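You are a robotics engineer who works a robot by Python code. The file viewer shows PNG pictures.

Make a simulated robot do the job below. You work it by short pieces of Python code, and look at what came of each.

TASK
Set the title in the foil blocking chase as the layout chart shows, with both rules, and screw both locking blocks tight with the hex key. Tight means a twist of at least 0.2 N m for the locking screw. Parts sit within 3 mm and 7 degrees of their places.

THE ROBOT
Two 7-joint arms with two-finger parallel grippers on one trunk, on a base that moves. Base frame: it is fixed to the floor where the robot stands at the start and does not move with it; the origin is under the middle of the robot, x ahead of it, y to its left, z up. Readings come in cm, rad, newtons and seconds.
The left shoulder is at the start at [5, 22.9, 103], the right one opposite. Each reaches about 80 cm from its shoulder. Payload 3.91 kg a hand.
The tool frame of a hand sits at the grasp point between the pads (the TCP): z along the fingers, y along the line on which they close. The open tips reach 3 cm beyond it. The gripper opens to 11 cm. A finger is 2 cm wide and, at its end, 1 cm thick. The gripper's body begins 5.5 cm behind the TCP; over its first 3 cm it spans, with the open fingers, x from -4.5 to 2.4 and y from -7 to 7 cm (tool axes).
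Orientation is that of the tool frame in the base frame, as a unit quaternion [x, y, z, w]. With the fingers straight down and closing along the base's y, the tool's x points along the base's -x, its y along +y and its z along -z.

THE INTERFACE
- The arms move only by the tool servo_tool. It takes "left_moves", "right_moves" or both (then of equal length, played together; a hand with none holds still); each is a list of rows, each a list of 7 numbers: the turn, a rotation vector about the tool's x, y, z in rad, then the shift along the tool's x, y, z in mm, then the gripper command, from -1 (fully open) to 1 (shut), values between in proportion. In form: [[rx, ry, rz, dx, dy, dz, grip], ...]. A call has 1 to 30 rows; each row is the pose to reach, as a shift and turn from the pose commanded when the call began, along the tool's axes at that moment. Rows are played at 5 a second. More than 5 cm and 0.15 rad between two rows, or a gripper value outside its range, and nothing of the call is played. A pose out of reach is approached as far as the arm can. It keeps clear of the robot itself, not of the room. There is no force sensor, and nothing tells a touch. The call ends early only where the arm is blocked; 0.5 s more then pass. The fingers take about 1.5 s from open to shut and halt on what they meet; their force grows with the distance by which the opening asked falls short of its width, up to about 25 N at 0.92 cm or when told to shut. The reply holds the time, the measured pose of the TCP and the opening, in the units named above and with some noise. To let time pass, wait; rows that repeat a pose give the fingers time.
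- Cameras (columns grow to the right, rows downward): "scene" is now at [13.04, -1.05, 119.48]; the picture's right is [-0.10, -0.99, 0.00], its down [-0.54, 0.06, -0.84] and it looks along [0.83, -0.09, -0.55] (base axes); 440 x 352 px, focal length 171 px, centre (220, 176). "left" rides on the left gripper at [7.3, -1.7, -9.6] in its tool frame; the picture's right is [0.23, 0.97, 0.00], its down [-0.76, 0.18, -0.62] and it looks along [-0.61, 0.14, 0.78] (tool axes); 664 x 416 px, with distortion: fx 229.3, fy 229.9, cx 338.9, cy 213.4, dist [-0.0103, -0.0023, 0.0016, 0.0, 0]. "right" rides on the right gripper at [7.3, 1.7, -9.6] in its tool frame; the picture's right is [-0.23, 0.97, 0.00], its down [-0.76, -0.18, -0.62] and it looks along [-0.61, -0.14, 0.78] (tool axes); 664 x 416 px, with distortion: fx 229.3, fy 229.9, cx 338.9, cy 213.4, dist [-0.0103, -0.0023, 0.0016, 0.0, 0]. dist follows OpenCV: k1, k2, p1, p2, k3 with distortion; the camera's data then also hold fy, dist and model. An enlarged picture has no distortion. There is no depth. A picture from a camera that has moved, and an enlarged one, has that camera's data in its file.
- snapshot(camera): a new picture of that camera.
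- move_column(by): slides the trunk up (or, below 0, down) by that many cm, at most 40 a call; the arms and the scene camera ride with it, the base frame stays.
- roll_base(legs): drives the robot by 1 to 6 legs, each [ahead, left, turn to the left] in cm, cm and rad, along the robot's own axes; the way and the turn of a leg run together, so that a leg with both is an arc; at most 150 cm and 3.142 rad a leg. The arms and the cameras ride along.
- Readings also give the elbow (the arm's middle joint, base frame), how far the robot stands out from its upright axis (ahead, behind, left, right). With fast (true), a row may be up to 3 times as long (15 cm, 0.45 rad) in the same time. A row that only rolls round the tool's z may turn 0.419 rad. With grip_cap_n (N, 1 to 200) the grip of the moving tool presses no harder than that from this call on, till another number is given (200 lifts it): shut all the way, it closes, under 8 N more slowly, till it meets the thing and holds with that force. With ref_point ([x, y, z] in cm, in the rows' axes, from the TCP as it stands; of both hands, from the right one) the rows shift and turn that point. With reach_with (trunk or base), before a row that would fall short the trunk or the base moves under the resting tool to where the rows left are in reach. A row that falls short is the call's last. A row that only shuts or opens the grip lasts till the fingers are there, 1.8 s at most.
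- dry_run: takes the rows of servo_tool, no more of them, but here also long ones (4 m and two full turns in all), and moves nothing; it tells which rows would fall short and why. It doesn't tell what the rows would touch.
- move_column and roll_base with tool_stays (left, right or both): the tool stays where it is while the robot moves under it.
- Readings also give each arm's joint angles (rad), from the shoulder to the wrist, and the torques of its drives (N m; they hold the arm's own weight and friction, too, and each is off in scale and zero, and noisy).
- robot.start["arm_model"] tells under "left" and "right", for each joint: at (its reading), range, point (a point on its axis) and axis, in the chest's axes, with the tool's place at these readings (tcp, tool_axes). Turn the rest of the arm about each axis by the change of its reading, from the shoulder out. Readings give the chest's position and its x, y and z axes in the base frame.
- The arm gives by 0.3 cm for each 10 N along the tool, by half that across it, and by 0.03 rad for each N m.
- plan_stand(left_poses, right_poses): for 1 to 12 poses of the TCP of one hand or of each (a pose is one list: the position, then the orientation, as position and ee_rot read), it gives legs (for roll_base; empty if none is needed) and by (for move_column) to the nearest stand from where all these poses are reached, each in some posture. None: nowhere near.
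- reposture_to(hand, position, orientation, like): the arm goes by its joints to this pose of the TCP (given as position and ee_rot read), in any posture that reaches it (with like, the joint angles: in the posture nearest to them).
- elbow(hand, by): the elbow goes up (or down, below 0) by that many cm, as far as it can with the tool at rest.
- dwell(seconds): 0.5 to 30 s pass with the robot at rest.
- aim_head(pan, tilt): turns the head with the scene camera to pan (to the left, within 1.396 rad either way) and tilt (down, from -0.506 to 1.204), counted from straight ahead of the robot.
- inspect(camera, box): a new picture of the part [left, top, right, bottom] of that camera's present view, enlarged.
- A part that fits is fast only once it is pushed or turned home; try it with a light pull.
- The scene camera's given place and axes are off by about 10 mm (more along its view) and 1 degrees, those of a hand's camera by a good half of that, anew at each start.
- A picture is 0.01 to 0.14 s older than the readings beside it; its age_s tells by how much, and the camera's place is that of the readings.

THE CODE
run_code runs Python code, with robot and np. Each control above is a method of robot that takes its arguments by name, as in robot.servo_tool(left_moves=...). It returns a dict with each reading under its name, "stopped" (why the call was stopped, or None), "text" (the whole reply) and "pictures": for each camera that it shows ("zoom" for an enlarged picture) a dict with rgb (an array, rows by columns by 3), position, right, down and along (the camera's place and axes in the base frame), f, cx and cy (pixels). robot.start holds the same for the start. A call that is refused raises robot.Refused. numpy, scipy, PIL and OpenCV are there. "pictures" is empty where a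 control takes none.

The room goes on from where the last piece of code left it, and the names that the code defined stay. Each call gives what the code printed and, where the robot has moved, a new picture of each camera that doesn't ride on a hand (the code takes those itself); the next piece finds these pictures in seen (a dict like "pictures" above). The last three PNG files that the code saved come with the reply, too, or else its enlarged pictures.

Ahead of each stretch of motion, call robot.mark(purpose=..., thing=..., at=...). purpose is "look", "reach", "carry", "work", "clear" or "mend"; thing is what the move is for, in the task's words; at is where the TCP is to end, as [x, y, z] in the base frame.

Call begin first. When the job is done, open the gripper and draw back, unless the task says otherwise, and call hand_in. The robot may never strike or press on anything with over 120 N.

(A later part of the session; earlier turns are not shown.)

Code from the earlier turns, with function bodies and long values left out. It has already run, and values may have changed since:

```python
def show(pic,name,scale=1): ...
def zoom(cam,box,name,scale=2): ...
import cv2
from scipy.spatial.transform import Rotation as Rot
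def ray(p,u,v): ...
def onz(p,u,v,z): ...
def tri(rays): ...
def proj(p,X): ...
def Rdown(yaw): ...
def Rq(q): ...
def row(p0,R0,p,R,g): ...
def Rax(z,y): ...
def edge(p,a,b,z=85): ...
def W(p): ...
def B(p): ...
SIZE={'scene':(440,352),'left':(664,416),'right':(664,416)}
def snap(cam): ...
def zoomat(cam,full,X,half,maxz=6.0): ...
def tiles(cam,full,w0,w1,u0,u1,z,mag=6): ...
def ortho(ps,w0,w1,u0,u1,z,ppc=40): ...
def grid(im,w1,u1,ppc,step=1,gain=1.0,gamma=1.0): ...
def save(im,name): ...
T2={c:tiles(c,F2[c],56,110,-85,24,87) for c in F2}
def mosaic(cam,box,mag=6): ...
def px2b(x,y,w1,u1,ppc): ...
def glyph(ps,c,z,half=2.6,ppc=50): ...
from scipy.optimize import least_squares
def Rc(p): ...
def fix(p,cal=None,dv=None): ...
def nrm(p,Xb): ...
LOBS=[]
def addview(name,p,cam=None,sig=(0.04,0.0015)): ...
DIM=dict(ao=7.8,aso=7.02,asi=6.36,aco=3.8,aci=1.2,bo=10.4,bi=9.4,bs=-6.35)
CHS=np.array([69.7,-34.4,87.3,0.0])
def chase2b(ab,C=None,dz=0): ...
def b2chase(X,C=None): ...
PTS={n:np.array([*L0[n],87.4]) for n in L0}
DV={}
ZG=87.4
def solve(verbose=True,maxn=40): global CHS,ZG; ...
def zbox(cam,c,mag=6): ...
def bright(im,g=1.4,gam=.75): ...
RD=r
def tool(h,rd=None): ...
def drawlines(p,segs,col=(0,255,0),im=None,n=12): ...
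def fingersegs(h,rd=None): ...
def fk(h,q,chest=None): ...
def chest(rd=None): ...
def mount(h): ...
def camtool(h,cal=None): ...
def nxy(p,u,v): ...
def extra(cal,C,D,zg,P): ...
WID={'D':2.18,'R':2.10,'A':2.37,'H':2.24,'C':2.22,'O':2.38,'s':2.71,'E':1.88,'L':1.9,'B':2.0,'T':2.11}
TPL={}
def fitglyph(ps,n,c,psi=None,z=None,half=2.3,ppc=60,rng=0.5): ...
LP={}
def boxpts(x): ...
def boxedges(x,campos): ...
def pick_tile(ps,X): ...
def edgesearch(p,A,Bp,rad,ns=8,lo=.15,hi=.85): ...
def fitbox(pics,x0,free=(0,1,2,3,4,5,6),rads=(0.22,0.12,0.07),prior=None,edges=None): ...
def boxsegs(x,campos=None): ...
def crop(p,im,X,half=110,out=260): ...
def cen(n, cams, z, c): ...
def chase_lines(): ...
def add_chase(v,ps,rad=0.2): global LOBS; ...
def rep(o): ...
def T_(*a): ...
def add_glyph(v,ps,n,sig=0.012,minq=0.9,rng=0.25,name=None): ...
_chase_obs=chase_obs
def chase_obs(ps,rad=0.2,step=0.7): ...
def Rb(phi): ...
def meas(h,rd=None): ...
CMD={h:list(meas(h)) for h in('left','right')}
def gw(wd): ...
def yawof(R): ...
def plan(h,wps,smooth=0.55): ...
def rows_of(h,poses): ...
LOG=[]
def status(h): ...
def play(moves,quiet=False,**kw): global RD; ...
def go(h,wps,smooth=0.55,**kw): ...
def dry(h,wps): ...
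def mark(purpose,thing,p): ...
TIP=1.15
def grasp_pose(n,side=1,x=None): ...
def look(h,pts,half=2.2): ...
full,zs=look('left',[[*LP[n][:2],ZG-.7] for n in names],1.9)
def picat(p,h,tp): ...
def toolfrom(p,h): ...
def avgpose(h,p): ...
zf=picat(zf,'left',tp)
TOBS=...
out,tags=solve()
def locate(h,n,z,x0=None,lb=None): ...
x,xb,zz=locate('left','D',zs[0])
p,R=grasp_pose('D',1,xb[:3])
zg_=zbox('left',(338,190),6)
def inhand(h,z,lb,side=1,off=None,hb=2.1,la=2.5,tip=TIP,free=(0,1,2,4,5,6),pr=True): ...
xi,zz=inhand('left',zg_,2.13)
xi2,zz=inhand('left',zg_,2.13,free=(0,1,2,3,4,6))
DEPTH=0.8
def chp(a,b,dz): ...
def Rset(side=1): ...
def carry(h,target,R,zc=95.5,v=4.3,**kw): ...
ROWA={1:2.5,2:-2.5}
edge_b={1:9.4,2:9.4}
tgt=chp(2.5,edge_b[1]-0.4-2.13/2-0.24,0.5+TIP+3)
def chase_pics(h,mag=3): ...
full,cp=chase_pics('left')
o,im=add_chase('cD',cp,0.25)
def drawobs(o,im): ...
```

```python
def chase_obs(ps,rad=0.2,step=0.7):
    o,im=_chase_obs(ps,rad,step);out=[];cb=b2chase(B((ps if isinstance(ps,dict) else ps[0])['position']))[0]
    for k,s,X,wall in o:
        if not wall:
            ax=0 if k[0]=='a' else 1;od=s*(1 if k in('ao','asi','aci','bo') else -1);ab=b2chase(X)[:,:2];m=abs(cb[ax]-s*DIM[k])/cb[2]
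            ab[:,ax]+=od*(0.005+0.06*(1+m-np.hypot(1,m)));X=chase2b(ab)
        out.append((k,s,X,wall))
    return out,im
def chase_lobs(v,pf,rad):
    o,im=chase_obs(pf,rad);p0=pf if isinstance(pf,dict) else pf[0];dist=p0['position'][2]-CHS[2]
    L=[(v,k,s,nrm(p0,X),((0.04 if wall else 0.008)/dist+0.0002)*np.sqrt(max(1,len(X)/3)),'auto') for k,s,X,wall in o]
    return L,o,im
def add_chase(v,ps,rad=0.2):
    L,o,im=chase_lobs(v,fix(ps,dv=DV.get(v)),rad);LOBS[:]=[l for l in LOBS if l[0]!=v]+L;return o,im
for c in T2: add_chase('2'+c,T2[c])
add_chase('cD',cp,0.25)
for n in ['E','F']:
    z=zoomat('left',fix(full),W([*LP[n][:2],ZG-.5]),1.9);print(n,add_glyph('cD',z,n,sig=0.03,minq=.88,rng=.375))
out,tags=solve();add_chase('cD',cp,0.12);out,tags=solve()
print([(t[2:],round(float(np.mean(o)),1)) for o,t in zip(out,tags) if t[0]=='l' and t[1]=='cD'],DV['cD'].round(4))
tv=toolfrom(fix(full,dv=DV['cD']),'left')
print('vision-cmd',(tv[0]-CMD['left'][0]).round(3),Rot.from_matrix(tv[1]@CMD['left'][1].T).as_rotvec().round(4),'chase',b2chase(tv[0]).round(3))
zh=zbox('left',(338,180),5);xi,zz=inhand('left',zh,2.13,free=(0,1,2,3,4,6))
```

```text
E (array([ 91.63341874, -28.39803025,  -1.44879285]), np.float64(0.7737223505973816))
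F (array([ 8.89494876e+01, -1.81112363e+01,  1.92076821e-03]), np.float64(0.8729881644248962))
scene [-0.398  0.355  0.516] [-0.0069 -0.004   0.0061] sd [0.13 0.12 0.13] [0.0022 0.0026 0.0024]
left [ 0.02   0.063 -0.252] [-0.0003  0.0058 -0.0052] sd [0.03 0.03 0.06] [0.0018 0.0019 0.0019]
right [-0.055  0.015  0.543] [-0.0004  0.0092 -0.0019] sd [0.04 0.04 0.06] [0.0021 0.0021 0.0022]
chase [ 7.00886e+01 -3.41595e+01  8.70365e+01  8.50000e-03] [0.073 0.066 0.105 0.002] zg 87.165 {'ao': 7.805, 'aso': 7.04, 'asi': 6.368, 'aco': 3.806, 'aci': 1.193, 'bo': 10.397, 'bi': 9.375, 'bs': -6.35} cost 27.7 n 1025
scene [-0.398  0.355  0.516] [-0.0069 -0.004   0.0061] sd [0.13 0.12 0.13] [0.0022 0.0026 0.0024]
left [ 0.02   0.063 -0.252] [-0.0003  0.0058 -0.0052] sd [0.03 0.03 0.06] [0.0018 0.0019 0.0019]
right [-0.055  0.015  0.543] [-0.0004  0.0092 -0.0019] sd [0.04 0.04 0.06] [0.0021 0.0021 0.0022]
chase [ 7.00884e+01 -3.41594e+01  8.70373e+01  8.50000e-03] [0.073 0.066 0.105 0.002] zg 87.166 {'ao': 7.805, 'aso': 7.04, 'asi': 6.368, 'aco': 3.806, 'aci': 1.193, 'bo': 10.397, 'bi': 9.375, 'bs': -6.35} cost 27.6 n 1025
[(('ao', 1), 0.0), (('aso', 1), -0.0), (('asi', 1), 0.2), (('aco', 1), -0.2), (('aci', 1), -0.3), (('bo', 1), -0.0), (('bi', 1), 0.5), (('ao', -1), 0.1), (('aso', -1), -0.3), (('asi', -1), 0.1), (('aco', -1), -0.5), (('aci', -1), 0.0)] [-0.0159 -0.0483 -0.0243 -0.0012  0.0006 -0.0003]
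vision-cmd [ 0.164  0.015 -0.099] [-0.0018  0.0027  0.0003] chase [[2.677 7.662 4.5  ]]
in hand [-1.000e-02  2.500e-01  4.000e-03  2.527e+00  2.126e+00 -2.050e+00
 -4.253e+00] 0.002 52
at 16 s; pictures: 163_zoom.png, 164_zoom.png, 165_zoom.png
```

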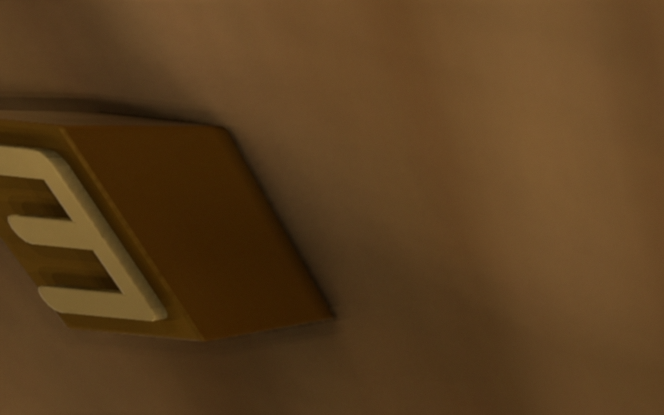

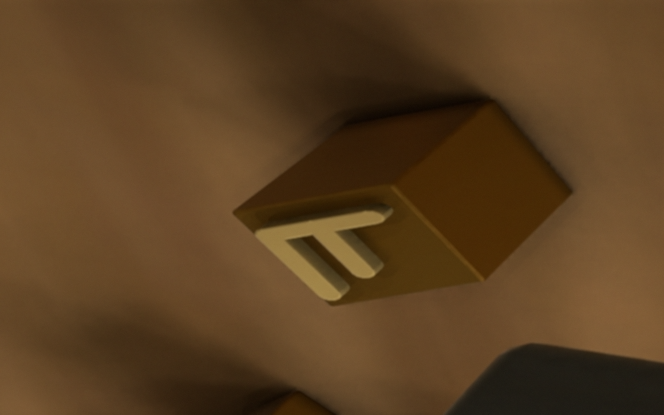

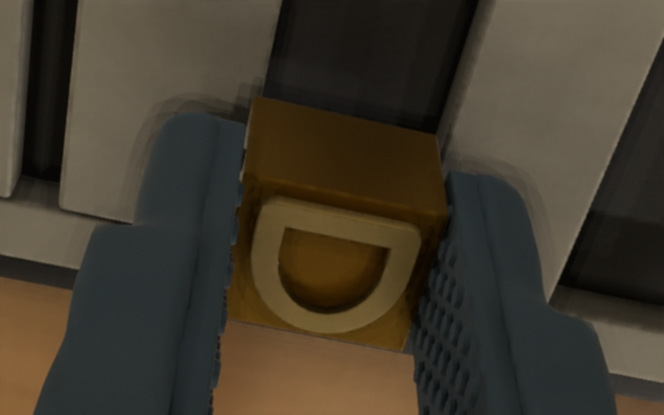

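```python
ZT=ZG-2.3
for n in LP: LP[n][:2]=PTS[n][:2]
def chase_lines():
    D=DIM;bi=D['bi'];L=[]
    for s in(1,-1):
        L+=[('ao',s,-bi,bi,s),('aso',s,D['bs']+.3,bi-.3,-s),('asi',s,D['bs']+.3,bi-.3,s),('aco',s,-bi+.3,bi-.3,-s),('aci',s,-bi+.3,bi-.3,s)]
        L+=[('bo',s,-7.4,7.4,s),('bi',s,D['aci']+.35,D['aco']-.35,-s),('bi',s,-D['aco']+.35,-D['aci']-.35,-s)]
    return L
NV=[0]
def pnp(h,full,cp,guess=None,keep=True,pr=True,skip=()):
    """pose of the hand against the chase, from its own camera"""
    g=avgpose(h,full) if guess is None else guess;x=np.zeros(6);t,Rm=camtool(h)
    def pose(x): return g[0]+x[:3],Rot.from_rotvec(x[3:]).as_matrix()@g[1]
    for rad in(0.25,0.1):
        L,o,im=chase_lobs('x',picat(cp,h,pose(x)),rad);L=[l for l in L if (l[1],l[2]) not in skip]
        def res(x):
            p,R=pose(x);o_=p+R@t;Rr=R@Rm;out=[x[:3]/0.12,x[3:]/0.003]
            for v,k,sg,xy,s,_ in L:
                d=np.c_[xy,np.ones(len(xy))]@Rr.T;tt=(CHS[2]-o_[2])/d[:,2];X=b2chase(o_+d*tt[:,None])
                out.append((X[:,0 if k[0]=='a' else 1]-sg*DIM[k])/(s*tt))
            return np.concatenate(out)
        s=least_squares(res,x,loss='cauchy',f_scale=1.0,x_scale=[.1,.1,.1,.003,.003,.003]);x=s.x
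    sd=np.sqrt(np.diag(np.linalg.inv(s.jac.T@s.jac)));tp=pose(x)
    if keep:
        NV[0]+=1;v='v%d'%NV[0];KEPT.append((v,full,[(v,)+l[1:] for l in L],tp,(CMD[h][0].copy(),CMD[h][1].copy())))
    if pr: print('hand in chase',b2chase(tp[0])[0].round(3),'sd',sd[:3].round(3),'vis-cmd',(tp[0]-CMD[h][0]).round(3),Rot.from_matrix(tp[1]@CMD[h][1].T).as_rotvec().round(4),'lines',len(L),'rms',round(float(np.sqrt(np.mean(s.fun[6:]**2))),2))
    return tp,o,im
KEPT=[]
tp,o,im=pnp('left',full,cp,keep=False)
def corrected(h,tp,p,R):
    """command that brings the seen hand pose tp to (p,R)"""
    return CMD[h][0]+(p-tp[0]),(R@tp[1].T)@CMD[h][1]
c0=b2chase(tp[0])[0]
p,R=corrected('left',tp,chp(2.5,c0[1]+0.1,4.42),Rset())
play({'left':[(p,R,1.)]})
full,cp=chase_pics('left');tp,o,im=pnp('left',full,cp)
zh=zbox('left',(338,180),6);save(bright(zh['rgb'],2.2),'z.png')
```

```text
hand in chase [2.677 7.662 4.501] sd [0.008 0.019 0.013] vis-cmd [ 0.163  0.015 -0.098] [-0.002   0.0026  0.0002] lines 12 rms 0.32
left t=16.3 meas [ 72.54 -26.4   91.65] yaw 90.4 | meas-cmd [ 0.18 -0.01  0.09] rot [-0.005  0.003 -0.002] | open 2.46 | q [ 1.82  0.23 -1.9   1.87 -1.41  1.24  0.01]
hand in chase [2.463 7.772 4.475] sd [0.008 0.019 0.013] vis-cmd [ 0.126  0.025 -0.043] [-0.0042  0.0045 -0.0003] lines 12 rms 0.34
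at 16 s; pictures: scene, z.png
```

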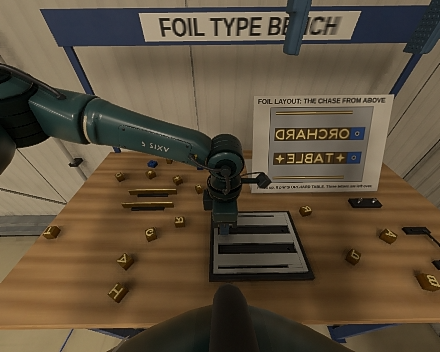

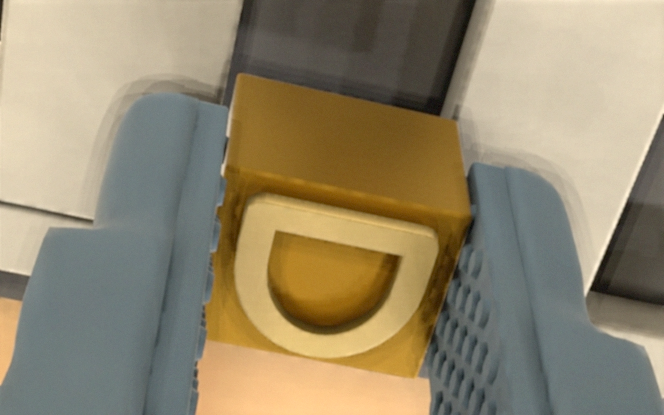

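```python
def held_pose(xi,a,b,z,th=0.,side=1,pitch=0.,yaw=0.):
    """TCP pose that puts the middle of the held part's foot at chase (a,b,z), leaning by th"""
    Rz=Rot.from_euler('z',CHS[3]+yaw).as_matrix();Rt=Rz@Rot.from_euler('y',th).as_matrix()@Rot.from_euler('x',pitch).as_matrix()
    return chp(a,b,z)-Rt@np.array([xi[0],xi[1],xi[6]]),Rt@Rb(side*np.pi/2)
def set_rows(h,tp,xi,a,b0,b1,side=1,first=()):
    seq=list(first)+[(-.10,b0,.12,.1),(-.10,b0,-.01,.1),(.02,b0,-.03,.1),(.11,b0,-.04,.1),(.10,b0,-.25,.06),(.06,b0,-.55,.02),(0.02,b0+(b1-b0)*.15,-.75,0),(0,b0+(b1-b0)*.6,-.78,0),(0,b1,-.79,0)]
    return [(*corrected(h,tp,*held_pose(xi,a+da,b,z,th,side)),1.) for da,b,z,th in seq]
xi=np.array([0,0.24,0,2.5,2.13,-2.1,-4.2])
b0=9.4-0.35-2.13/2;b1=9.4+0.07-2.13/2
play({'left':set_rows('left',tp,xi,2.5,b0,b1,first=[(-.08,b0,.28,.06)])})
full,cp=chase_pics('left');tp,o,im=pnp('left',full,cp)
print(RD['left_joint torques'],LOG[-2][1]['left_joint torques'])
zh=zbox('left',(338,180),5);save(bright(zh['rgb'],2.2),'z.png')
xi_,zz=inhand('left',zh,2.13,free=(0,1,2,3,4,6))
```

```text
left t=18.5 meas [ 72.43 -25.98  90.54] yaw 90.4 | meas-cmd [0.03 0.02 0.05] rot [-0.005 -0.001 -0.002] | open 2.46 | q [ 1.8   0.24 -1.92  1.87 -1.44  1.23  0.02]
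hand in chase [2.527 8.118 3.37 ] sd [0.006 0.017 0.012] vis-cmd [ 0.154 -0.022 -0.083] [-0.0039  0.0008 -0.0005] lines 12 rms 0.37
[18.53, 0.67, 5.31, -0.57, -0.29, 0.43, 0.11] [18.18, 0.29, 5.71, -0.91, -0.1, 0.02, 0.15]
in hand [-0.018  0.241  0.     2.526  2.105 -2.05  -4.241] 0.002 53
at 19 s; pictures: scene, z.png
```

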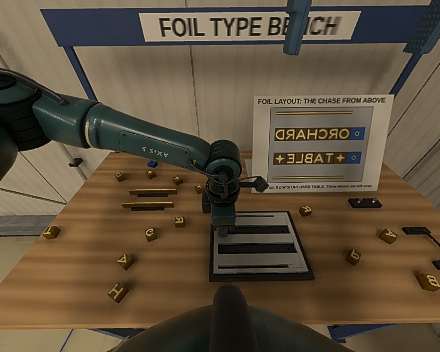

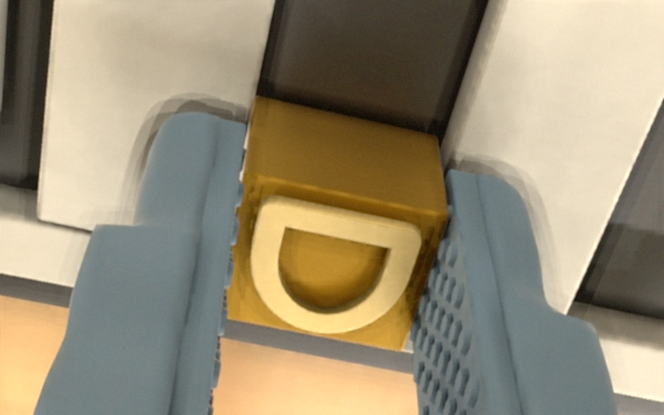

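```python
def release(h,wd=3.1):
    return play({h:[(CMD[h][0],CMD[h][1],gw(wd))]},quiet=True)
PLACED={}
def check_set(h,n,a,b,lb,hb=2.1):
    full,cp=chase_pics(h);tp,o,im=pnp(h,full,cp);z=picat(zbox(h,(338,180),5),h,tp);X=chp(a,b,0);zf=CHS[2]-DEPTH
    if n[0] in TPL:
        x,q=fitglyph(z,n,X[:2],psi=CHS[3],z=zf+2.3,rng=.25);c=b2chase([*x[:2],0])[0];print(n,'glyph at',c[:2].round(3),'yaw',round(x[2]-CHS[3],3),'q',round(q,2))
    P=[(0,1),(1,2),(2,3),(3,0)]
    xb,e,k=fitbox([z],[*X[:2],CHS[3],2.5,lb,zf+hb,zf],free=(0,1,2,4),rads=(.1,.05),edges=P);c=b2chase([*xb[:2],0])[0]
    print(n,'top face at',c[:2].round(3),'yaw',round(xb[2]-CHS[3],3),'width',round(xb[4],3),'from',round(c[1]+xb[4]/2,3),'to',round(c[1]-xb[4]/2,3))
    PLACED[n]=(c[0],c[1],xb[4]);save(drawlines(z,boxsegs(xb),im=bright(z['rgb'],2.2).copy()),'set.png');return c,xb
def approach(h,target,R,g,zc=95.0,v=4.3,lift=2.4):
    p0,R0=CMD[h];d=target[:2]-p0[:2];Ld=np.linalg.norm(d);e=d/Ld;k=min(2.0,Ld/4);zc=max(zc,target[2])
    wps=[(p0+[0,0,lift],None,None,2.0),([*(p0[:2]+e*k),zc],None,None,3.5),([*(target[:2]-e*k),zc],R,g,v),(target,R,g,2.5)]
    return go(h,wps)
mark('clear','letter D',CMD['left'][0]+[0,0,3])
release('left');check_set('left','D',2.5,9.4-2.13/2,2.13)
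def hover(h,n,side=1,op=4.2,**kw):
    p,R=grasp_pose(n,side);mark('reach','letter '+n[0] if n[0]!='s' else 'star',p)
    approach(h,p+[0,0,3.2],R,gw(op),**kw)
    full,zs=look(h,[[*LP[n][:2],ZG-.7]],1.9);x,xb,zz=locate(h,n,zs[0]);save(drawlines(zz,boxsegs(xb,zz['position'])),'z.png')
    return x,xb,full
x,xb,full=hover('left','R')
```

```text
hand in chase [2.544 8.251 3.371] sd [0.007 0.017 0.012] vis-cmd [ 0.169  0.112 -0.082] [-0.0056  0.0007 -0.0005] lines 12 rms 0.38
D glyph at [2.544 8.311] yaw 0.001 q 0.91
D top face at [2.548 8.363] yaw 0.002 width 2.123 from 9.424 to 7.301
left t=23.0 meas [ 75.45 -14.06  92.25] yaw 4.6 | meas-cmd [0.03 0.04 0.03] rot [-0.002 -0.002  0.002] | open 4.18 | q [ 1.77  0.64 -1.86  2.   -1.5   1.35 -1.74]
R glyph [0.01 0.  ] -0.1 q 0.97 box [ 0.06 -0.  ] 0.1 [ 2.544  2.037 86.966 84.717] 0.005 56
at 23 s; pictures: scene, set.png, z.png
```

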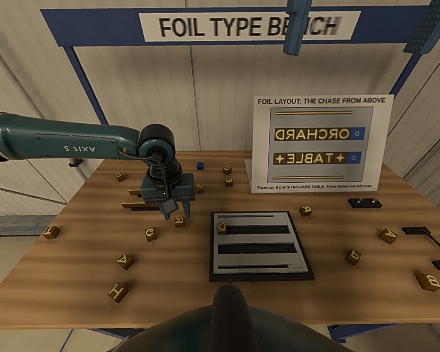

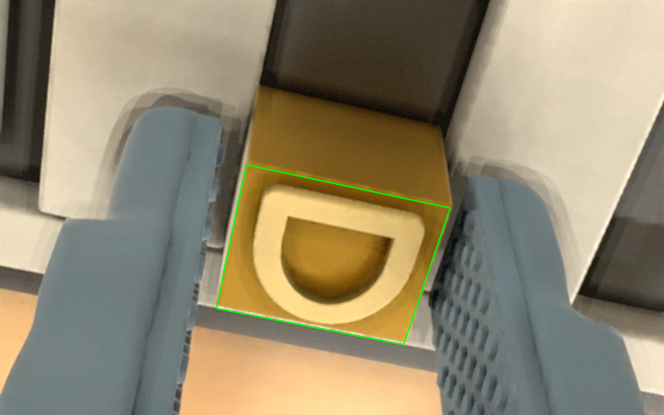

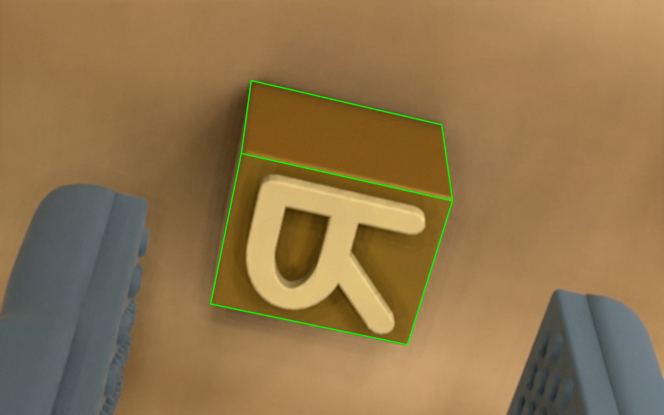

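```python
WID.update(D=2.13,R=2.06,A=2.33,H=2.2,C=2.17,O=2.36,s=2.68,E=1.85,L=1.83,B=1.96,T=2.03)
HELD={}
def nm(n): return 'star' if n[0]=='s' else 'letter '+n[0]
def grip(h,n,side=1):
    play({h:[(CMD[h][0],CMD[h][1],1.0)]})
    z=zbox(h,(338,180),5);lb=WID[n[0]];off=max(0,1.32-lb/2)
    zz=picat(z,h,(np.zeros(3),Rb(side*np.pi/2)));x,q=fitglyph(zz,n,(0,off),psi=0.,z=-4.17+2.3,rng=.25)
    xi,zz=inhand(h,z,lb,side,free=(0,1,2,3,4,6));print('glyph in hand',x.round(3),round(q,2))
    save(drawlines(zz,boxsegs(xi,zz['position'])),'z.png')
    HELD[h]=dict(n=n,side=side,xi=np.array([0,(xi[1]-0.03*side+x[1])/2,0,2.5,lb,-2.07,-4.17]))
def over(h,row_,gap=0.45,**kw):
    H_=HELD[h];xi=H_['xi'];b0=edge_b[row_]-gap-xi[4]/2;a=ROWA[row_]
    p,R=held_pose(xi,a-.1,b0,0.62,0.1,H_['side']);p=p-BIAS[h]
    mark('carry',nm(H_['n']),held_pose(xi,a,edge_b[row_]-xi[4]/2,-.8,0,H_['side'])[0]);carry(h,p,R,**kw)
    full,cp=chase_pics(h);tp,o,im=pnp(h,full,cp);H_.update(tp=tp,row=row_,full=full)
    foot=b2chase(tp[0]+tp[1]@Rb(H_['side']*np.pi/2).T@np.array([xi[0],xi[1],xi[6]]))[0];print('foot at',foot.round(3),'gap to neighbour',round(edge_b[row_]-foot[1]-xi[4]/2,2))
    save(drawobs(o,im),'o.png');return foot
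BIAS={'left':np.array([0.14,0.0,-0.08]),'right':np.zeros(3)}
def set_rows(h,tp,xi,a,b0,b1,side=1):
    seq=[(-.10,b0,.25,.1),(-.10,b0,-.03,.1),(.01,b0,-.07,.1),(.11,b0,-.08,.1),(.10,b0,-.3,.06),(.06,b0,-.58,.02),(0.02,b0+(b1-b0)*.2,-.75,0),(0,b0+(b1-b0)*.65,-.77,0),(0,b1,-.78,0)]
    return [(*corrected(h,tp,*held_pose(xi,a+da,b,z,th,side)),1.) for da,b,z,th in seq]
def insert(h,push=0.07):
    H_=HELD[h];xi=H_['xi'];r_=H_['row'];e=edge_b[r_]
    play({h:set_rows(h,H_['tp'],xi,ROWA[r_],e-.35-xi[4]/2,e+push-xi[4]/2,H_['side'])})
    full,cp=chase_pics(h);tp,o,im=pnp(h,full,cp);c=b2chase(tp[0])[0];ok=c[2]+xi[6]<-0.66 and abs(c[0]-ROWA[r_])<.12
    print('foot z',round(c[2]+xi[6],3),'left face',round(c[1]+xi[1]+xi[4]/2,3),'neighbour',round(e,3),'OK' if ok else 'NOT IN')
    if not ok: save(bright(zbox(h,(338,180),4)['rgb'],2.2),'z.png')
    return ok
def letgo(h):
    H_=HELD[h];r_=H_['row'];lb=H_['xi'][4];mark('clear',nm(H_['n']),CMD[h][0]+[0,0,3]);release(h)
    c,xb=check_set(h,H_['n'],ROWA[r_],edge_b[r_]-lb/2,lb);print('edge was',round(edge_b[r_],3));edge_b[r_]=c[1]-0.03*H_['side']-lb/2;print('edge now',round(edge_b[r_],3))
edge_b[1]=8.33-2.13/2
p,R=grasp_pose('R',1,x)
go('left',[(p+[0,0,1.2],R,None,2),(p,R,None,1.2)])
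grip('left','R');foot=over('left',1)
```

```text
left t=24.2 meas [ 75.5  -13.9   89.02] yaw 4.6 | meas-cmd [0.08 0.19 0.  ] rot [-0.    -0.002  0.004] | open 4.18 | q [ 1.72  0.62 -1.92  1.98 -1.56  1.28 -1.73]
left t=25.0 meas [ 75.5  -13.91  89.04] yaw 4.6 | meas-cmd [0.08 0.18 0.02] rot [-0.002 -0.002  0.004] | open 2.47 | q [ 1.72  0.62 -1.92  1.98 -1.56  1.28 -1.73]
in hand [-0.049  0.264 -0.006  2.631  1.862 -2.05  -4.151] 0.005 45
glyph in hand [-0.009  0.125 -0.013] 0.92
left t=28.9 meas [ 72.76 -28.51  91.85] yaw 90.5 | meas-cmd [ 0.04  0.02 -0.04] rot [ 0.001 -0.004  0.001] | open 2.47 | q [ 1.82  0.16 -1.9   1.73 -1.26  1.26 -0.09]
hand in chase [2.805 5.584 4.799] sd [0.007 0.022 0.014] vis-cmd [ 0.129 -0.021 -0.05 ] [-0.0019  0.0004  0.0003] lines 10 rms 0.3
foot at [2.387 5.756 0.65 ] gap to neighbour 0.48
at 29 s; pictures: scene, z.png, o.png
```

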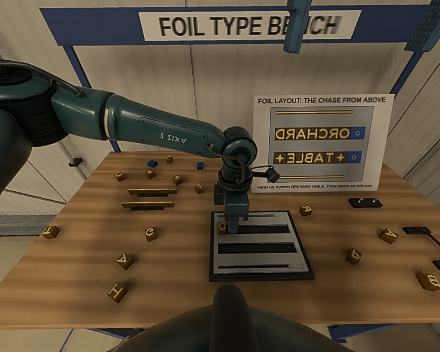

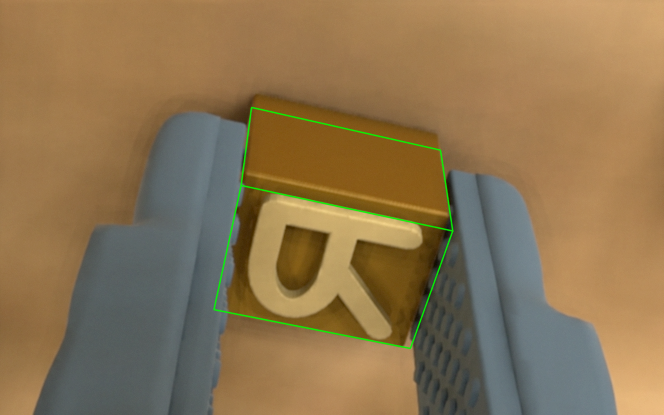

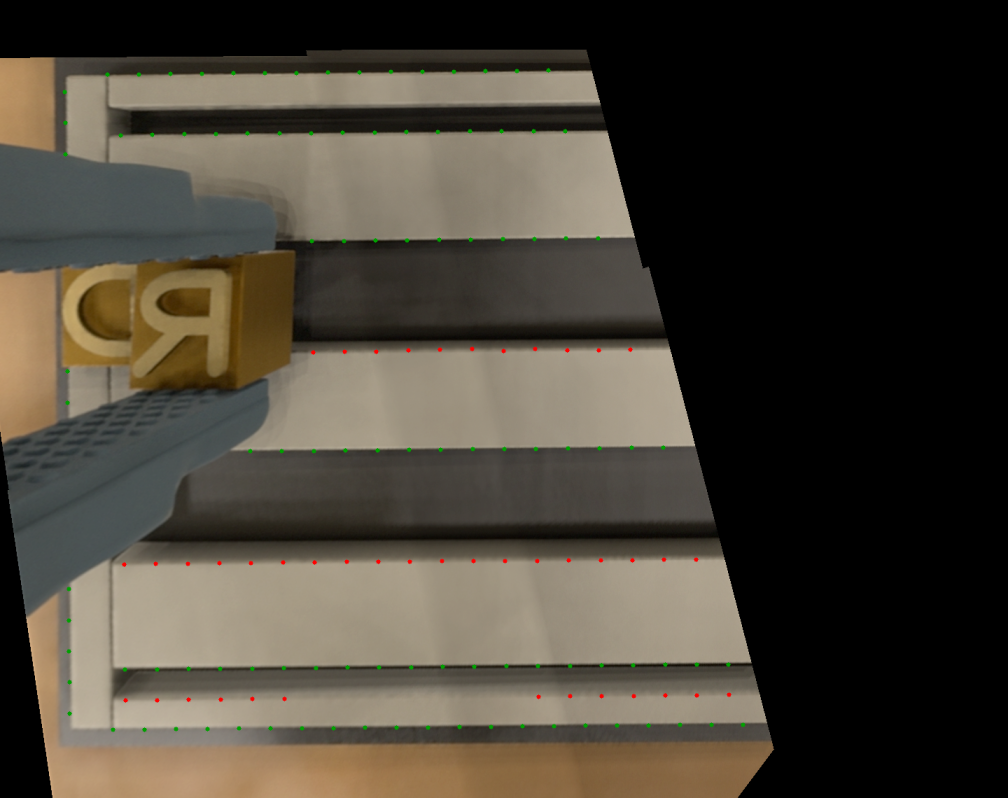

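```python
def seat(h,n,side=1,z=None):
    z=zbox(h,(338,180),5) if z is None else z;lb=WID[n[0]];off=max(0,1.32-lb/2)
    zz=picat(z,h,(np.zeros(3),Rb(side*np.pi/2)));x,q=fitglyph(zz,n,(0,off),psi=0.,z=-4.17+2.3,rng=.375)
    xi,zz=inhand(h,z,lb,side,off=x[1]+.04*side,free=(0,1,2,3,4,6));print('glyph in hand',x.round(3),round(q,2))
    save(drawlines(zz,boxsegs(xi,zz['position']),im=bright(z['rgb'],1.8).copy()),'z.png')
    return np.array([0,x[1]+0.02*side,0,2.5,lb,-2.07,-4.17])
def grip(h,n,side=1):
    play({h:[(CMD[h][0],CMD[h][1],1.0)]},quiet=True);print('opening',RD[h+'_gripper_width'])
    HELD[h]=dict(n=n,side=side,xi=seat(h,n,side))
HELD['left']['xi']=seat('left','R')
if insert('left'): letgo('left')
```

```text
in hand [-0.014  0.21   0.006  2.529  2.092 -2.05  -4.279] 0.006 51
glyph in hand [-0.007  0.168 -0.007] 0.88
left t=31.0 meas [ 72.49 -28.09  90.53] yaw 90.5 | meas-cmd [ 0.08 -0.09  0.05] rot [-0.003 -0.001  0.001] | open 2.47 | q [ 1.83  0.16 -1.94  1.82 -1.39  1.19  0.01]
hand in chase [2.494 6.07  3.338] sd [0.006 0.019 0.011] vis-cmd [ 0.124 -0.068 -0.102] [-0.0038  0.0026 -0.0014] lines 11 rms 0.31
foot z -0.832 left face 7.288 neighbour 7.265 OK
hand in chase [2.502 6.188 3.341] sd [0.006 0.019 0.011] vis-cmd [ 0.13   0.049 -0.099] [-0.0049  0.0029 -0.0008] lines 11 rms 0.32
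R glyph at [2.486 6.202] yaw -0.0 q 0.96
R top face at [2.566 6.223] yaw 0.003 width 2.033 from 7.239 to 5.206
edge was 7.265
edge now 5.163
at 32 s; pictures: scene, z.png, set.png
```

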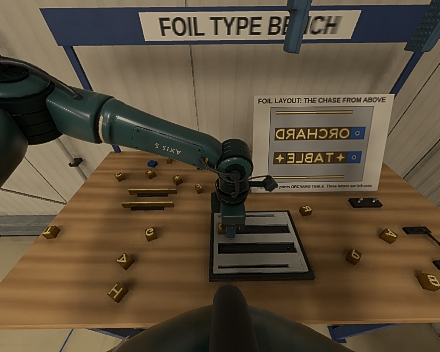

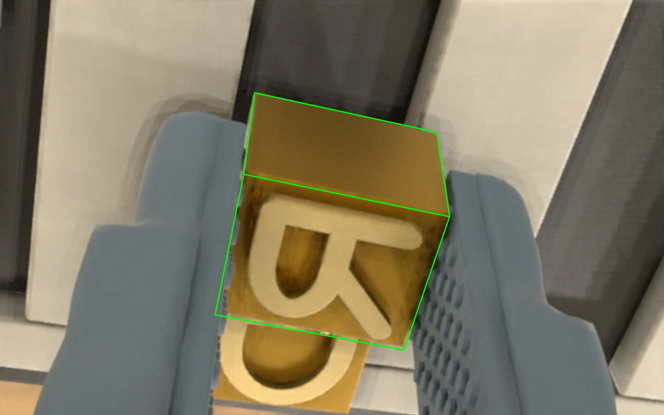

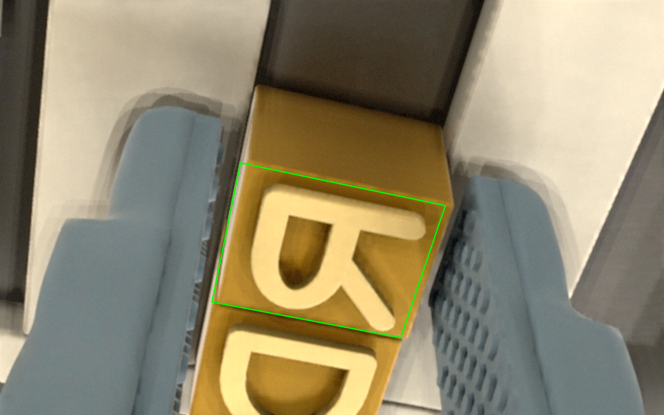

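```python
edge_b[1]=6.222-2.06/2
def check_set(h,n,a,b,lb,side=1):
    full,cp=chase_pics(h);tp,o,im=pnp(h,full,cp);z=picat(zbox(h,(338,180),4.5),h,tp);X=chp(a,b,0);zf=CHS[2]-DEPTH
    x,q=fitglyph(z,n,X[:2],psi=CHS[3],z=zf+2.3,rng=.25);c=b2chase([*x[:2],0])[0];c[1]+=0.02*side
    print(n,'glyph at',c[:2].round(3),'yaw',round(x[2]-CHS[3],3),'q',round(q,2),'gap',round(b-c[1],3))
    PLACED[n]=(c[0],c[1],lb);xb=[*chp(c[0],c[1],0)[:2],CHS[3],2.5,lb,zf+2.1,zf]
    save(drawlines(z,boxsegs(xb),im=bright(z['rgb'],2.0).copy()),'set.png');return c
def letgo(h):
    H_=HELD[h];r_=H_['row'];lb=H_['xi'][4];mark('clear',nm(H_['n']),CMD[h][0]+[0,0,3]);release(h)
    c=check_set(h,H_['n'],ROWA[r_],edge_b[r_]-lb/2,lb,H_['side']);edge_b[r_]=c[1]-lb/2;print('edge now',round(edge_b[r_],3))
def approach_wps(h,target,R,g,zc=94.5,v=4.3,lift=2.4):
    p0,R0=CMD[h];d=target[:2]-p0[:2];Ld=np.linalg.norm(d);e=d/Ld;k=min(1.5,Ld/4);zc=max(zc,target[2])
    return [(p0+[0,0,lift],None,None,2.0),([*(p0[:2]+e*k),zc],None,None,3.5),([*(target[:2]-e*k),zc],R,g,v),([*target[:2],min(zc,target[2]+3.6)],R,g,2.5),(target+[0,0,1.0],R,g,2.0),(target,R,g,1.2)]
for n in ['A','H']:
    p,R=grasp_pose(n);print(n,np.degrees(yawof(R)),dry('left',approach_wps('left',p,R,gw(4.2))))
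```

```text
A -32.96854841183979 every row is in reach
H 61.424446640302925 left hand would fall short: row 8, 9, 10, 11, 12, 13 (row 8: joint 4 at its end (1 is at the shoulder); short by 2.2 cm and 0.035 rad; the last pose is in reach with the trunk moved by 10.0 cm; with reach_with the robot looks for a place from which the rows are in reach)
at 32 s; pictures: scene
```

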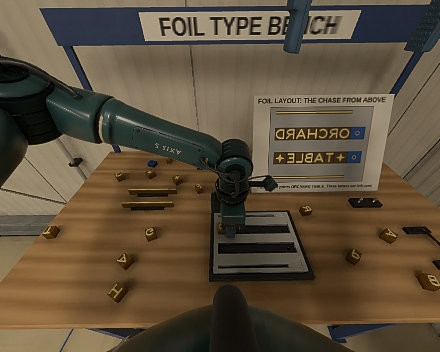

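```python
def reach(h,n,side=1,op=4.2,wps=None,**kw):
    p,R=grasp_pose(n,side);mark('reach',nm(n),p)
    go(h,wps or approach_wps(h,p,R,gw(op),**kw))
    z=zbox(h,(338,180),4.5);zz=picat(z,h,(np.zeros(3),Rb(side*np.pi/2)));off=max(0,1.32-WID[n[0]]/2)
    x,q=fitglyph(zz,n,(0,off),psi=0.,z=-4.17+2.3,rng=.5);print('before grip: across %.2f along %.2f (want %.2f) turn %.3f q %.2f'%(x[0],x[1],off,x[2],q))
    save(bright(z['rgb'],1.6),'z.png')
    return q>0.85 and abs(x[0])<.25 and -0.17<x[1]-off<0.3 and (abs(x[2])<.06 or n=='O')
ok=reach('left','A')
if ok:
    grip('left','A');foot=over('left',1)
```

```text
left t=37.0 meas [64.92 -2.94 88.9 ] yaw -32.6 | meas-cmd [ 0.04  0.01 -0.12] rot [ 0.002 -0.001  0.006] | open 4.28 | q [ 1.82  1.14 -2.07  2.44 -1.71  1.32 -2.41]
before grip: across 0.03 along 0.22 (want 0.16) turn 0.001 q 0.95
opening 2.48
in hand [-1.300e-02  2.160e-01  2.000e-03  2.555e+00  2.313e+00 -2.050e+00
 -4.258e+00] 0.004 52
glyph in hand [-0.001  0.152  0.001] 0.94
left t=42.7 meas [ 72.71 -30.7   91.8 ] yaw 90.5 | meas-cmd [-0.02  0.03 -0.09] rot [-0.005 -0.001  0.001] | open 2.48 | q [ 1.88  0.07 -1.96  1.68 -1.18  1.19 -0.11]
hand in chase [2.764 3.441 4.649] sd [0.009 0.025 0.014] vis-cmd [ 0.087  0.035 -0.2  ] [-0.0058  0.0012  0.0004] lines 10 rms 0.27
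foot at [2.342 3.588 0.499] gap to neighbour 0.44
at 43 s; pictures: scene, z.png, o.png
```

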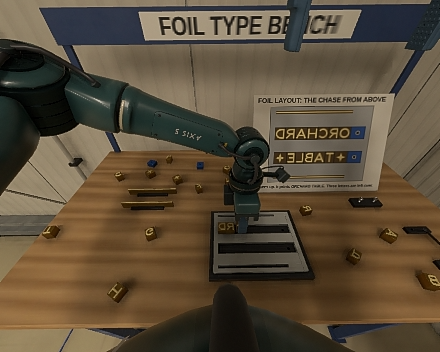

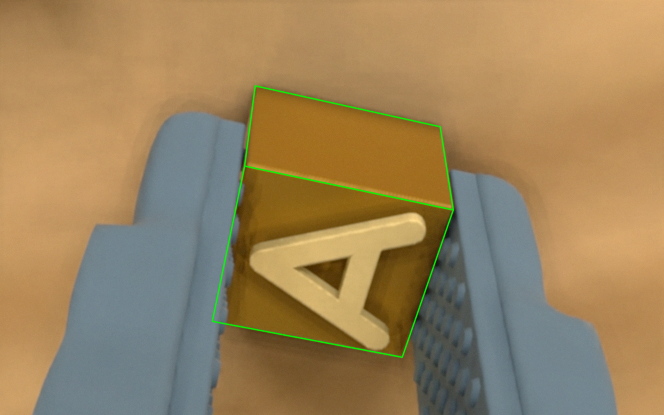

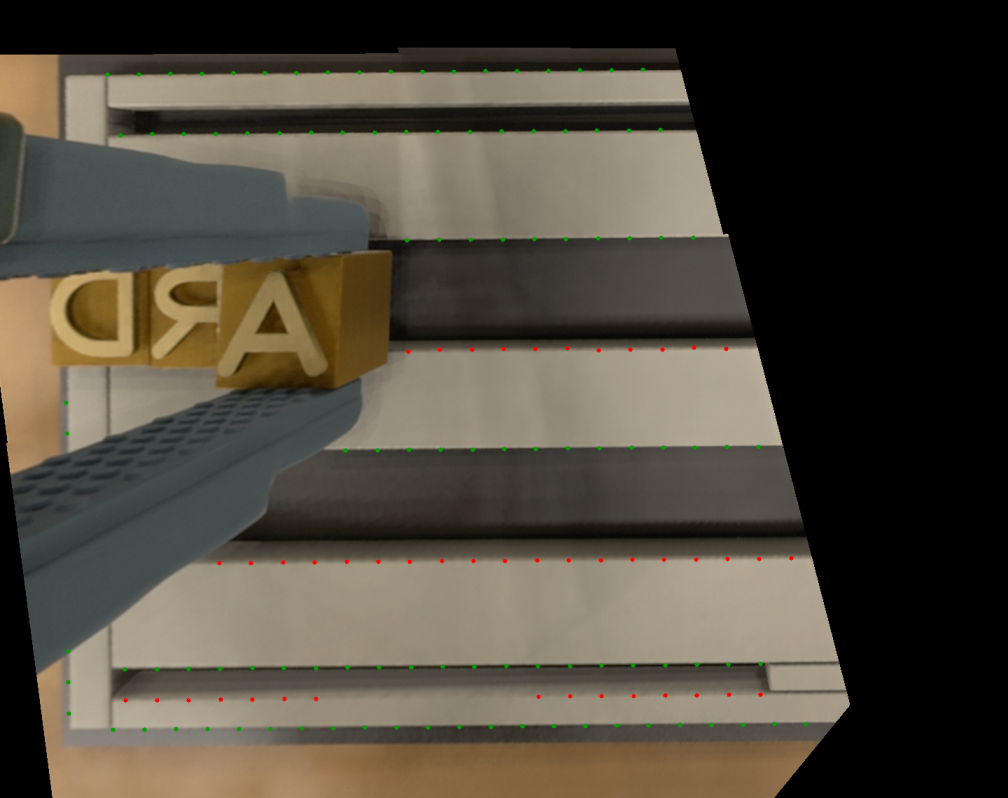

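```python
if insert('left'): letgo('left')
```

```text
left t=44.6 meas [ 72.81 -30.64  91.2 ] yaw 90.5 | meas-cmd [ 0.34 -0.4   0.57] rot [-0.008 -0.009 -0.001] | open 2.48 | q [ 1.92  0.05 -2.    1.75 -1.28  1.13  0.  ]
hand in chase [2.643 3.533 4.05 ] sd [0.007 0.023 0.011] vis-cmd [ 0.233 -0.356  0.459] [-0.0075 -0.0079  0.0008] lines 11 rms 0.28
foot z -0.12 left face 4.869 neighbour 5.192 NOT IN
at 45 s; pictures: scene, z.png
```

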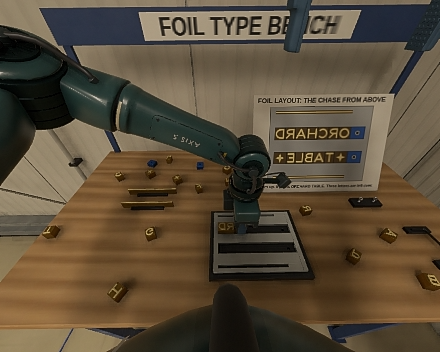

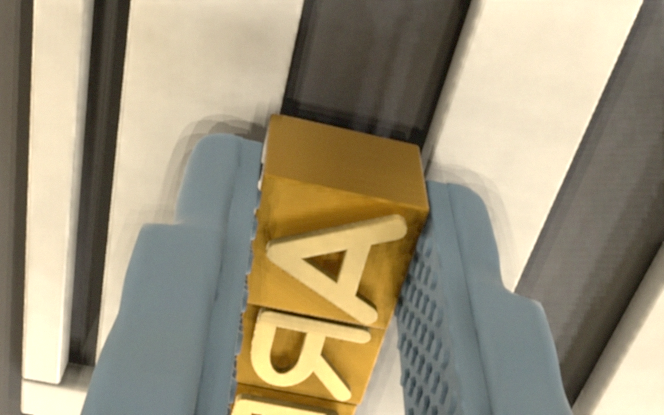

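```python
xi=seat('left','A');xi[6]=-4.06;xi[5]=xi[6]+2.1;HELD['left']['xi']=xi
def offs(h,tp): return tp[0]-CMD[h][0],tp[1]@CMD[h][1].T
def cmd_for(off,p,R): return p-off[0],off[1].T@R
TH=0.2
def set_rows(h,off,xi,a,b0,b1,side=1,first=(),ls=1):
    seq=list(first)+[(-.13,b0,.35,TH),(-.13,b0,.03,TH),(-.04,b0,-.05,TH),(.11,b0,-.06,TH),(.11,b0,-.3,.12),(.08,b0,-.58,.04),(0.02,b0+(b1-b0)*.2,-.75,0),(0,b0+(b1-b0)*.65,-.77,0),(0,b1,-.78,0)]
    return [(*cmd_for(off,*held_pose(xi,a+ls*da,b,z,ls*th,side)),1.) for da,b,z,th in seq]
def insert(h,push=0.07,first=()):
    H_=HELD[h];xi=H_['xi'];r_=H_['row'];e=edge_b[r_];b0=e-.38-xi[4]/2
    play({h:set_rows(h,H_['off'],xi,ROWA[r_],b0,e+push-xi[4]/2,H_['side'],[(da,b0,z,th) for da,z,th in first])})
    full,cp=chase_pics(h);tp,o,im=pnp(h,full,cp);c=b2chase(tp[0])[0];ok=c[2]+xi[6]<-0.62 and abs(c[0]-ROWA[r_])<.12
    print('foot z',round(c[2]+xi[6],3),'left face',round(c[1]+xi[1]+xi[4]/2,3),'neighbour',round(e,3),'OK' if ok else 'NOT IN')
    if not ok: save(bright(zbox(h,(338,180),4)['rgb'],2.2),'z.png')
    return ok
HELD['left']['off']=(np.array([0.11,0.02,-0.11]),Rot.from_rotvec([-0.004,0.001,0]).as_matrix())
mark('mend','letter A',held_pose(xi,2.5,edge_b[1]-xi[4]/2,-.8)[0])
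if insert('left',first=[(0.02,0.0,0.02),(-.05,.35,.11),(-.13,.5,.2)]): letgo('left')
```

```text
in hand [ 1.200e-02  1.980e-01 -1.000e-03  2.581e+00  2.378e+00 -2.050e+00
 -4.155e+00] 0.002 50
glyph in hand [-0.016  0.204  0.002] 0.94
left t=47.9 meas [ 72.47 -30.19  90.51] yaw 90.5 | meas-cmd [0.02 0.09 0.08] rot [-0.004  0.001  0.001] | open 2.48 | q [ 1.9   0.06 -2.    1.76 -1.3   1.12  0.  ]
hand in chase [2.472 3.843 3.369] sd [0.007 0.023 0.011] vis-cmd [ 0.082 -0.01  -0.021] [-0.0047  0.003  -0.002 ] lines 11 rms 0.28
foot z -0.691 left face 5.232 neighbour 5.192 OK
hand in chase [2.437 3.954 3.316] sd [0.009 0.12  0.012] vis-cmd [ 0.046  0.1   -0.074] [-0.005   0.0029 -0.0015] lines 10 rms 0.29
A glyph at [2.486 4.011] yaw -0.001 q 0.96 gap 0.016
edge now 2.846
at 48 s; pictures: scene, z.png, set.png
```

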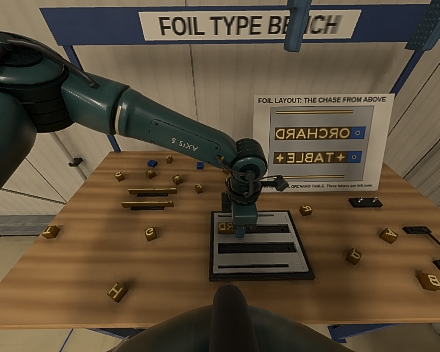

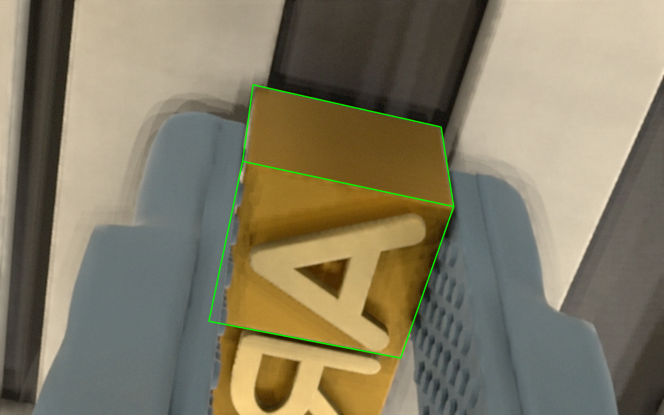

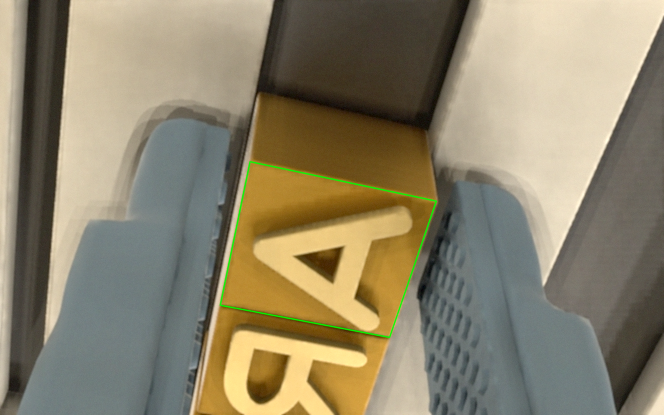

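```python
RULES_IN=set()
def chase_lines():
    D=DIM;bi=D['bi'];L=[]
    for s in(1,-1):
        L+=[('ao',s,-bi,bi,s),('aco',s,-bi+.3,bi-.3,-s),('aci',s,-bi+.3,bi-.3,s)]
        if s not in RULES_IN: L+=[('aso',s,D['bs']+.3,bi-.3,-s),('asi',s,D['bs']+.3,bi-.3,s),('bs',1,s*6.64,s*6.76,1)]
        L+=[('bo',s,-7.4,7.4,s),('bi',s,D['aci']+.35,D['aco']-.35,-s),('bi',s,-D['aco']+.35,-D['aci']-.35,-s)]
    return L
def chase_obs(ps,rad=0.2,step=0.7):
    o,im=_chase_obs(ps,rad,step);out=[];cb=b2chase(B((ps if isinstance(ps,dict) else ps[0])['position']))[0]
    for k,s,X,wall in o:
        if not wall:
            ax=0 if k[0]=='a' else 1;od=s*(1 if k in('ao','asi','aci','bo','bs') else -1);ab=b2chase(X)[:,:2];m=abs(cb[ax]-s*DIM[k])/cb[2]
            ab[:,ax]+=od*(0.005+0.06*(1+m-np.hypot(1,m)));X=chase2b(ab)
        out.append((k,s,X,wall))
    return out,im
for c in T2:
    o,im=chase_obs(fix(T2[c],dv=DV['2'+c]));print(c,[x for x in rep(o) if x[0][0]=='b'])
def column(by):
    global RD
    z0=RD['chest position'][2];RD=robot.move_column(by=by);print(RD['stopped'],'chest',z0,'->',RD['chest position'][2],RD['trunk travel left (down, up)'])
    for h in CMD: CMD[h][0]=CMD[h][0]+[0,0,by];print(status(h))
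p,R=grasp_pose('H');mark('reach','letter H',p)
column(10)
def wps_from_above(h,p,R,g,v=4.3):
    return [([*p[:2],p[2]+5.5],R,g,v),([*p[:2],p[2]+3.4],R,g,2.5),(p+[0,0,1.0],R,g,2.0),(p,R,g,1.2)]
wps=wps_from_above('left',p,R,gw(4.2));print(dry('left',wps))
```

```text
scene [('bs', 1, 3, 1, -6.347), ('bo', 1, 21, 0, 10.398), ('bs', 1, 3, 1, -6.348), ('bo', -1, 21, 0, 10.395), ('bi', -1, 3, 1, 9.382), ('bi', -1, 3, 1, 9.386)]
left [('bs', 1, 3, 1, -6.334), ('bo', 1, 16, 1, 10.45), ('bi', 1, 3, 0, 9.372), ('bi', 1, 3, 0, 9.37), ('bo', -1, 10, 0, 10.397), ('bi', -1, 3, 1, 9.363)]
right [('bo', 1, 21, 0, 10.393), ('bi', 1, 3, 1, 9.392), ('bi', 1, 3, 1, 9.391), ('bo', -1, 21, 0, 10.391), ('bi', -1, 3, 1, 9.391), ('bi', -1, 3, 1, 9.398)]
None chest 112.84 -> 122.98 [-44.9, 5.4]
left t=50.2 meas [ 72.55 -30.38 100.29] yaw 90.5 | meas-cmd [ 0.1  -0.1  -0.14] rot [-0.004  0.001  0.001] | open 3.08 | q [ 1.9   0.05 -2.02  1.76 -1.29  1.1   0.  ]
right t=50.2 meas [ 68.62 -38.52 138.27] yaw -0.1 | meas-cmd [ 0.03 -0.1  -0.07] rot [ 0.     0.    -0.002] | open 10.97 | q [ 2.4   0.55 -1.48  1.6  -0.79  2.01 -1.88]
left hand would fall short: row 7, 8, 9, 10 (row 7: joint 4 at its end (1 is at the shoulder); short by 0.6 cm and 0.017 rad; another posture of the arm reaches the last pose; with reach_with the robot looks for a place from which the rows are in reach)
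at 50 s; pictures: scene
```

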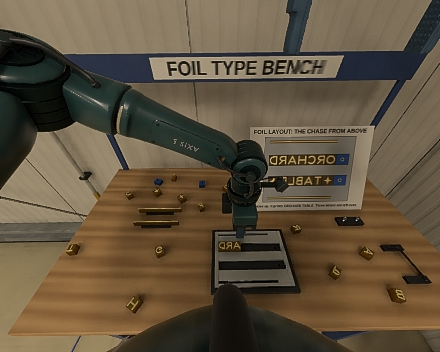

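```python
xdir=-R[:,0]
wps=[(p+xdir*4.0+[0,0,4.5],R,gw(4.2),4.3),(p+xdir*2.0+[0,0,1.5],R,None,2.2),(p,R,None,1.4)]
print(xdir,dry('left',wps))
print(dry('left',wps+[(p+[0,0,.6]+xdir*.3,R,None,1.5),(p+xdir*3+[1.5,0,3.5],R,None,2.5),([70,-20,95],Rset(),None,4)]))
for n in ['C']:
    pc,Rc_=grasp_pose(n);print(n,np.degrees(yawof(Rc_)),dry('left',[([80,-10,97],Rb(0.6),None,4.3)]+wps_from_above('left',pc,Rc_,gw(4.2))))
```

```text
[ 0.4783172   0.87818714 -0.        ] every row is in reach
every row is in reach
C -45.395255163246155 left hand would fall short: row 16, 17, 18, 19, 20, 21, 22, 23 (row 16: joint 7 at its end (1 is at the shoulder); short by 0.5 cm and 0.017 rad; another posture of the arm reaches the last pose; with reach_with the robot looks for a place from which the rows are in reach)
at 50 s; pictures: scene
```

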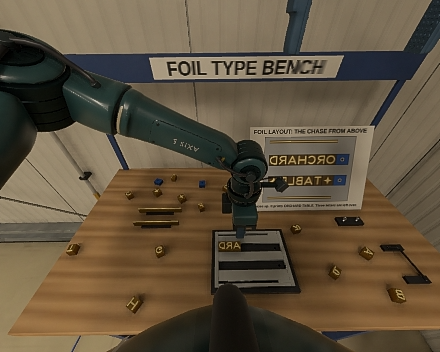

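```python
DIM['bi']=9.39
def grip(h,n,side=1):
    play({h:[(CMD[h][0],CMD[h][1],1.0)]},quiet=True);print('opening',RD[h+'_gripper_width'])
    z=zbox(h,(338,180),5);dz=avgpose(h,z)[0][2]-CMD[h][0][2];xi=seat(h,n,side,z)
    print('height reading',round(dz,3));xi[6]=-(4.15+np.clip(0.4*dz,-.06,.06));HELD[h]=dict(n=n,side=side,xi=xi)
def carry_wps(h,target,R,zc=95.5,v=4.3,pre=None):
    p0,R0=CMD[h];d=target[:2]-p0[:2];Ld=np.linalg.norm(d);e=d/Ld;k=min(2.5,Ld/4)
    if pre is None: pre=[(p0+[0,0,min(2.8,zc-p0[2])],None,None,2.0),([*(p0[:2]+e*k),zc],None,None,3.5)]
    return pre+[([*(target[:2]-e*k),zc],R,None,v),([*target[:2],max(zc-1.5,target[2])],R,None,3),(target,R,None,2)]
def over(h,row_,gap=0.45,**kw):
    H_=HELD[h];xi=H_['xi'];b0=edge_b[row_]-gap-xi[4]/2;a=ROWA[row_]
    p,R=held_pose(xi,a-.13,b0,0.75,TH,H_['side']);p=p-BIAS[h]
    mark('carry',nm(H_['n']),held_pose(xi,a,edge_b[row_]-xi[4]/2,-.8,0,H_['side'])[0]);go(h,carry_wps(h,p,R,**kw));sight(h,row_)
def sight(h,row_):
    H_=HELD[h];xi=H_['xi']
    full,cp=chase_pics(h);tp,o,im=pnp(h,full,cp);off=offs(h,tp)
    off[0][2]=0.6*off[0][2]+0.4*BIAS[h][2] if abs(off[0][2]-BIAS[h][2])<.2 else off[0][2]
    H_.update(tp=tp,row=row_,full=full,off=off)
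    foot=b2chase(tp[0]+tp[1]@Rb(H_['side']*np.pi/2).T@np.array([xi[0],xi[1],xi[6]]))[0];print('foot at',foot.round(3),'gap to neighbour',round(edge_b[row_]-foot[1]-xi[4]/2,2))
    save(cv2.resize(drawobs(o,im),None,fx=.6,fy=.6,interpolation=cv2.INTER_AREA),'o.png');return foot
BIAS['left']=np.array([.11,0,-.09])
ok=reach('left','H',wps=wps)
if ok:
    grip('left','H');p=CMD['left'][0]
    over('left',1,pre=[(p+[0,0,.7]+xdir*.3,None,None,1.5),(p+xdir*1.5+[2.5,0,3.5],None,None,2.5),(p+[6,-2,6.5],None,None,3.5)])
```

```text
left t=53.1 meas [58.78 -4.39 88.94] yaw 61.5 | meas-cmd [ 0.08 -0.06 -0.08] rot [ 0.004 -0.003  0.001] | open 4.21 | q [ 1.42  1.07 -2.15  2.49 -2.21  1.23 -0.51]
before grip: across -0.13 along 0.29 (want 0.22) turn -0.004 q 0.95
opening 2.49
in hand [-0.008  0.279  0.006  2.57   2.208 -2.05  -4.206] 0.004 55
glyph in hand [-0.028  0.29   0.009] 0.89
height reading -0.139
left t=57.0 meas [ 73.27 -33.22  91.91] yaw 90.4 | meas-cmd [ 0.12 -0.07  0.02] rot [-0.     0.    -0.001] | open 2.46 | q [ 1.41  0.01 -1.79  1.42 -1.49  1.36 -0.17]
hand in chase [3.172 0.876 4.823] sd [0.008 0.007 0.019] vis-cmd [ 0.099 -0.11  -0.03 ] [ 0.0005  0.0037 -0.0014] lines 10 rms 0.28
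foot at [2.344 1.189 0.813] gap to neighbour 0.56
at 57 s; pictures: scene, z.png, o.png
```

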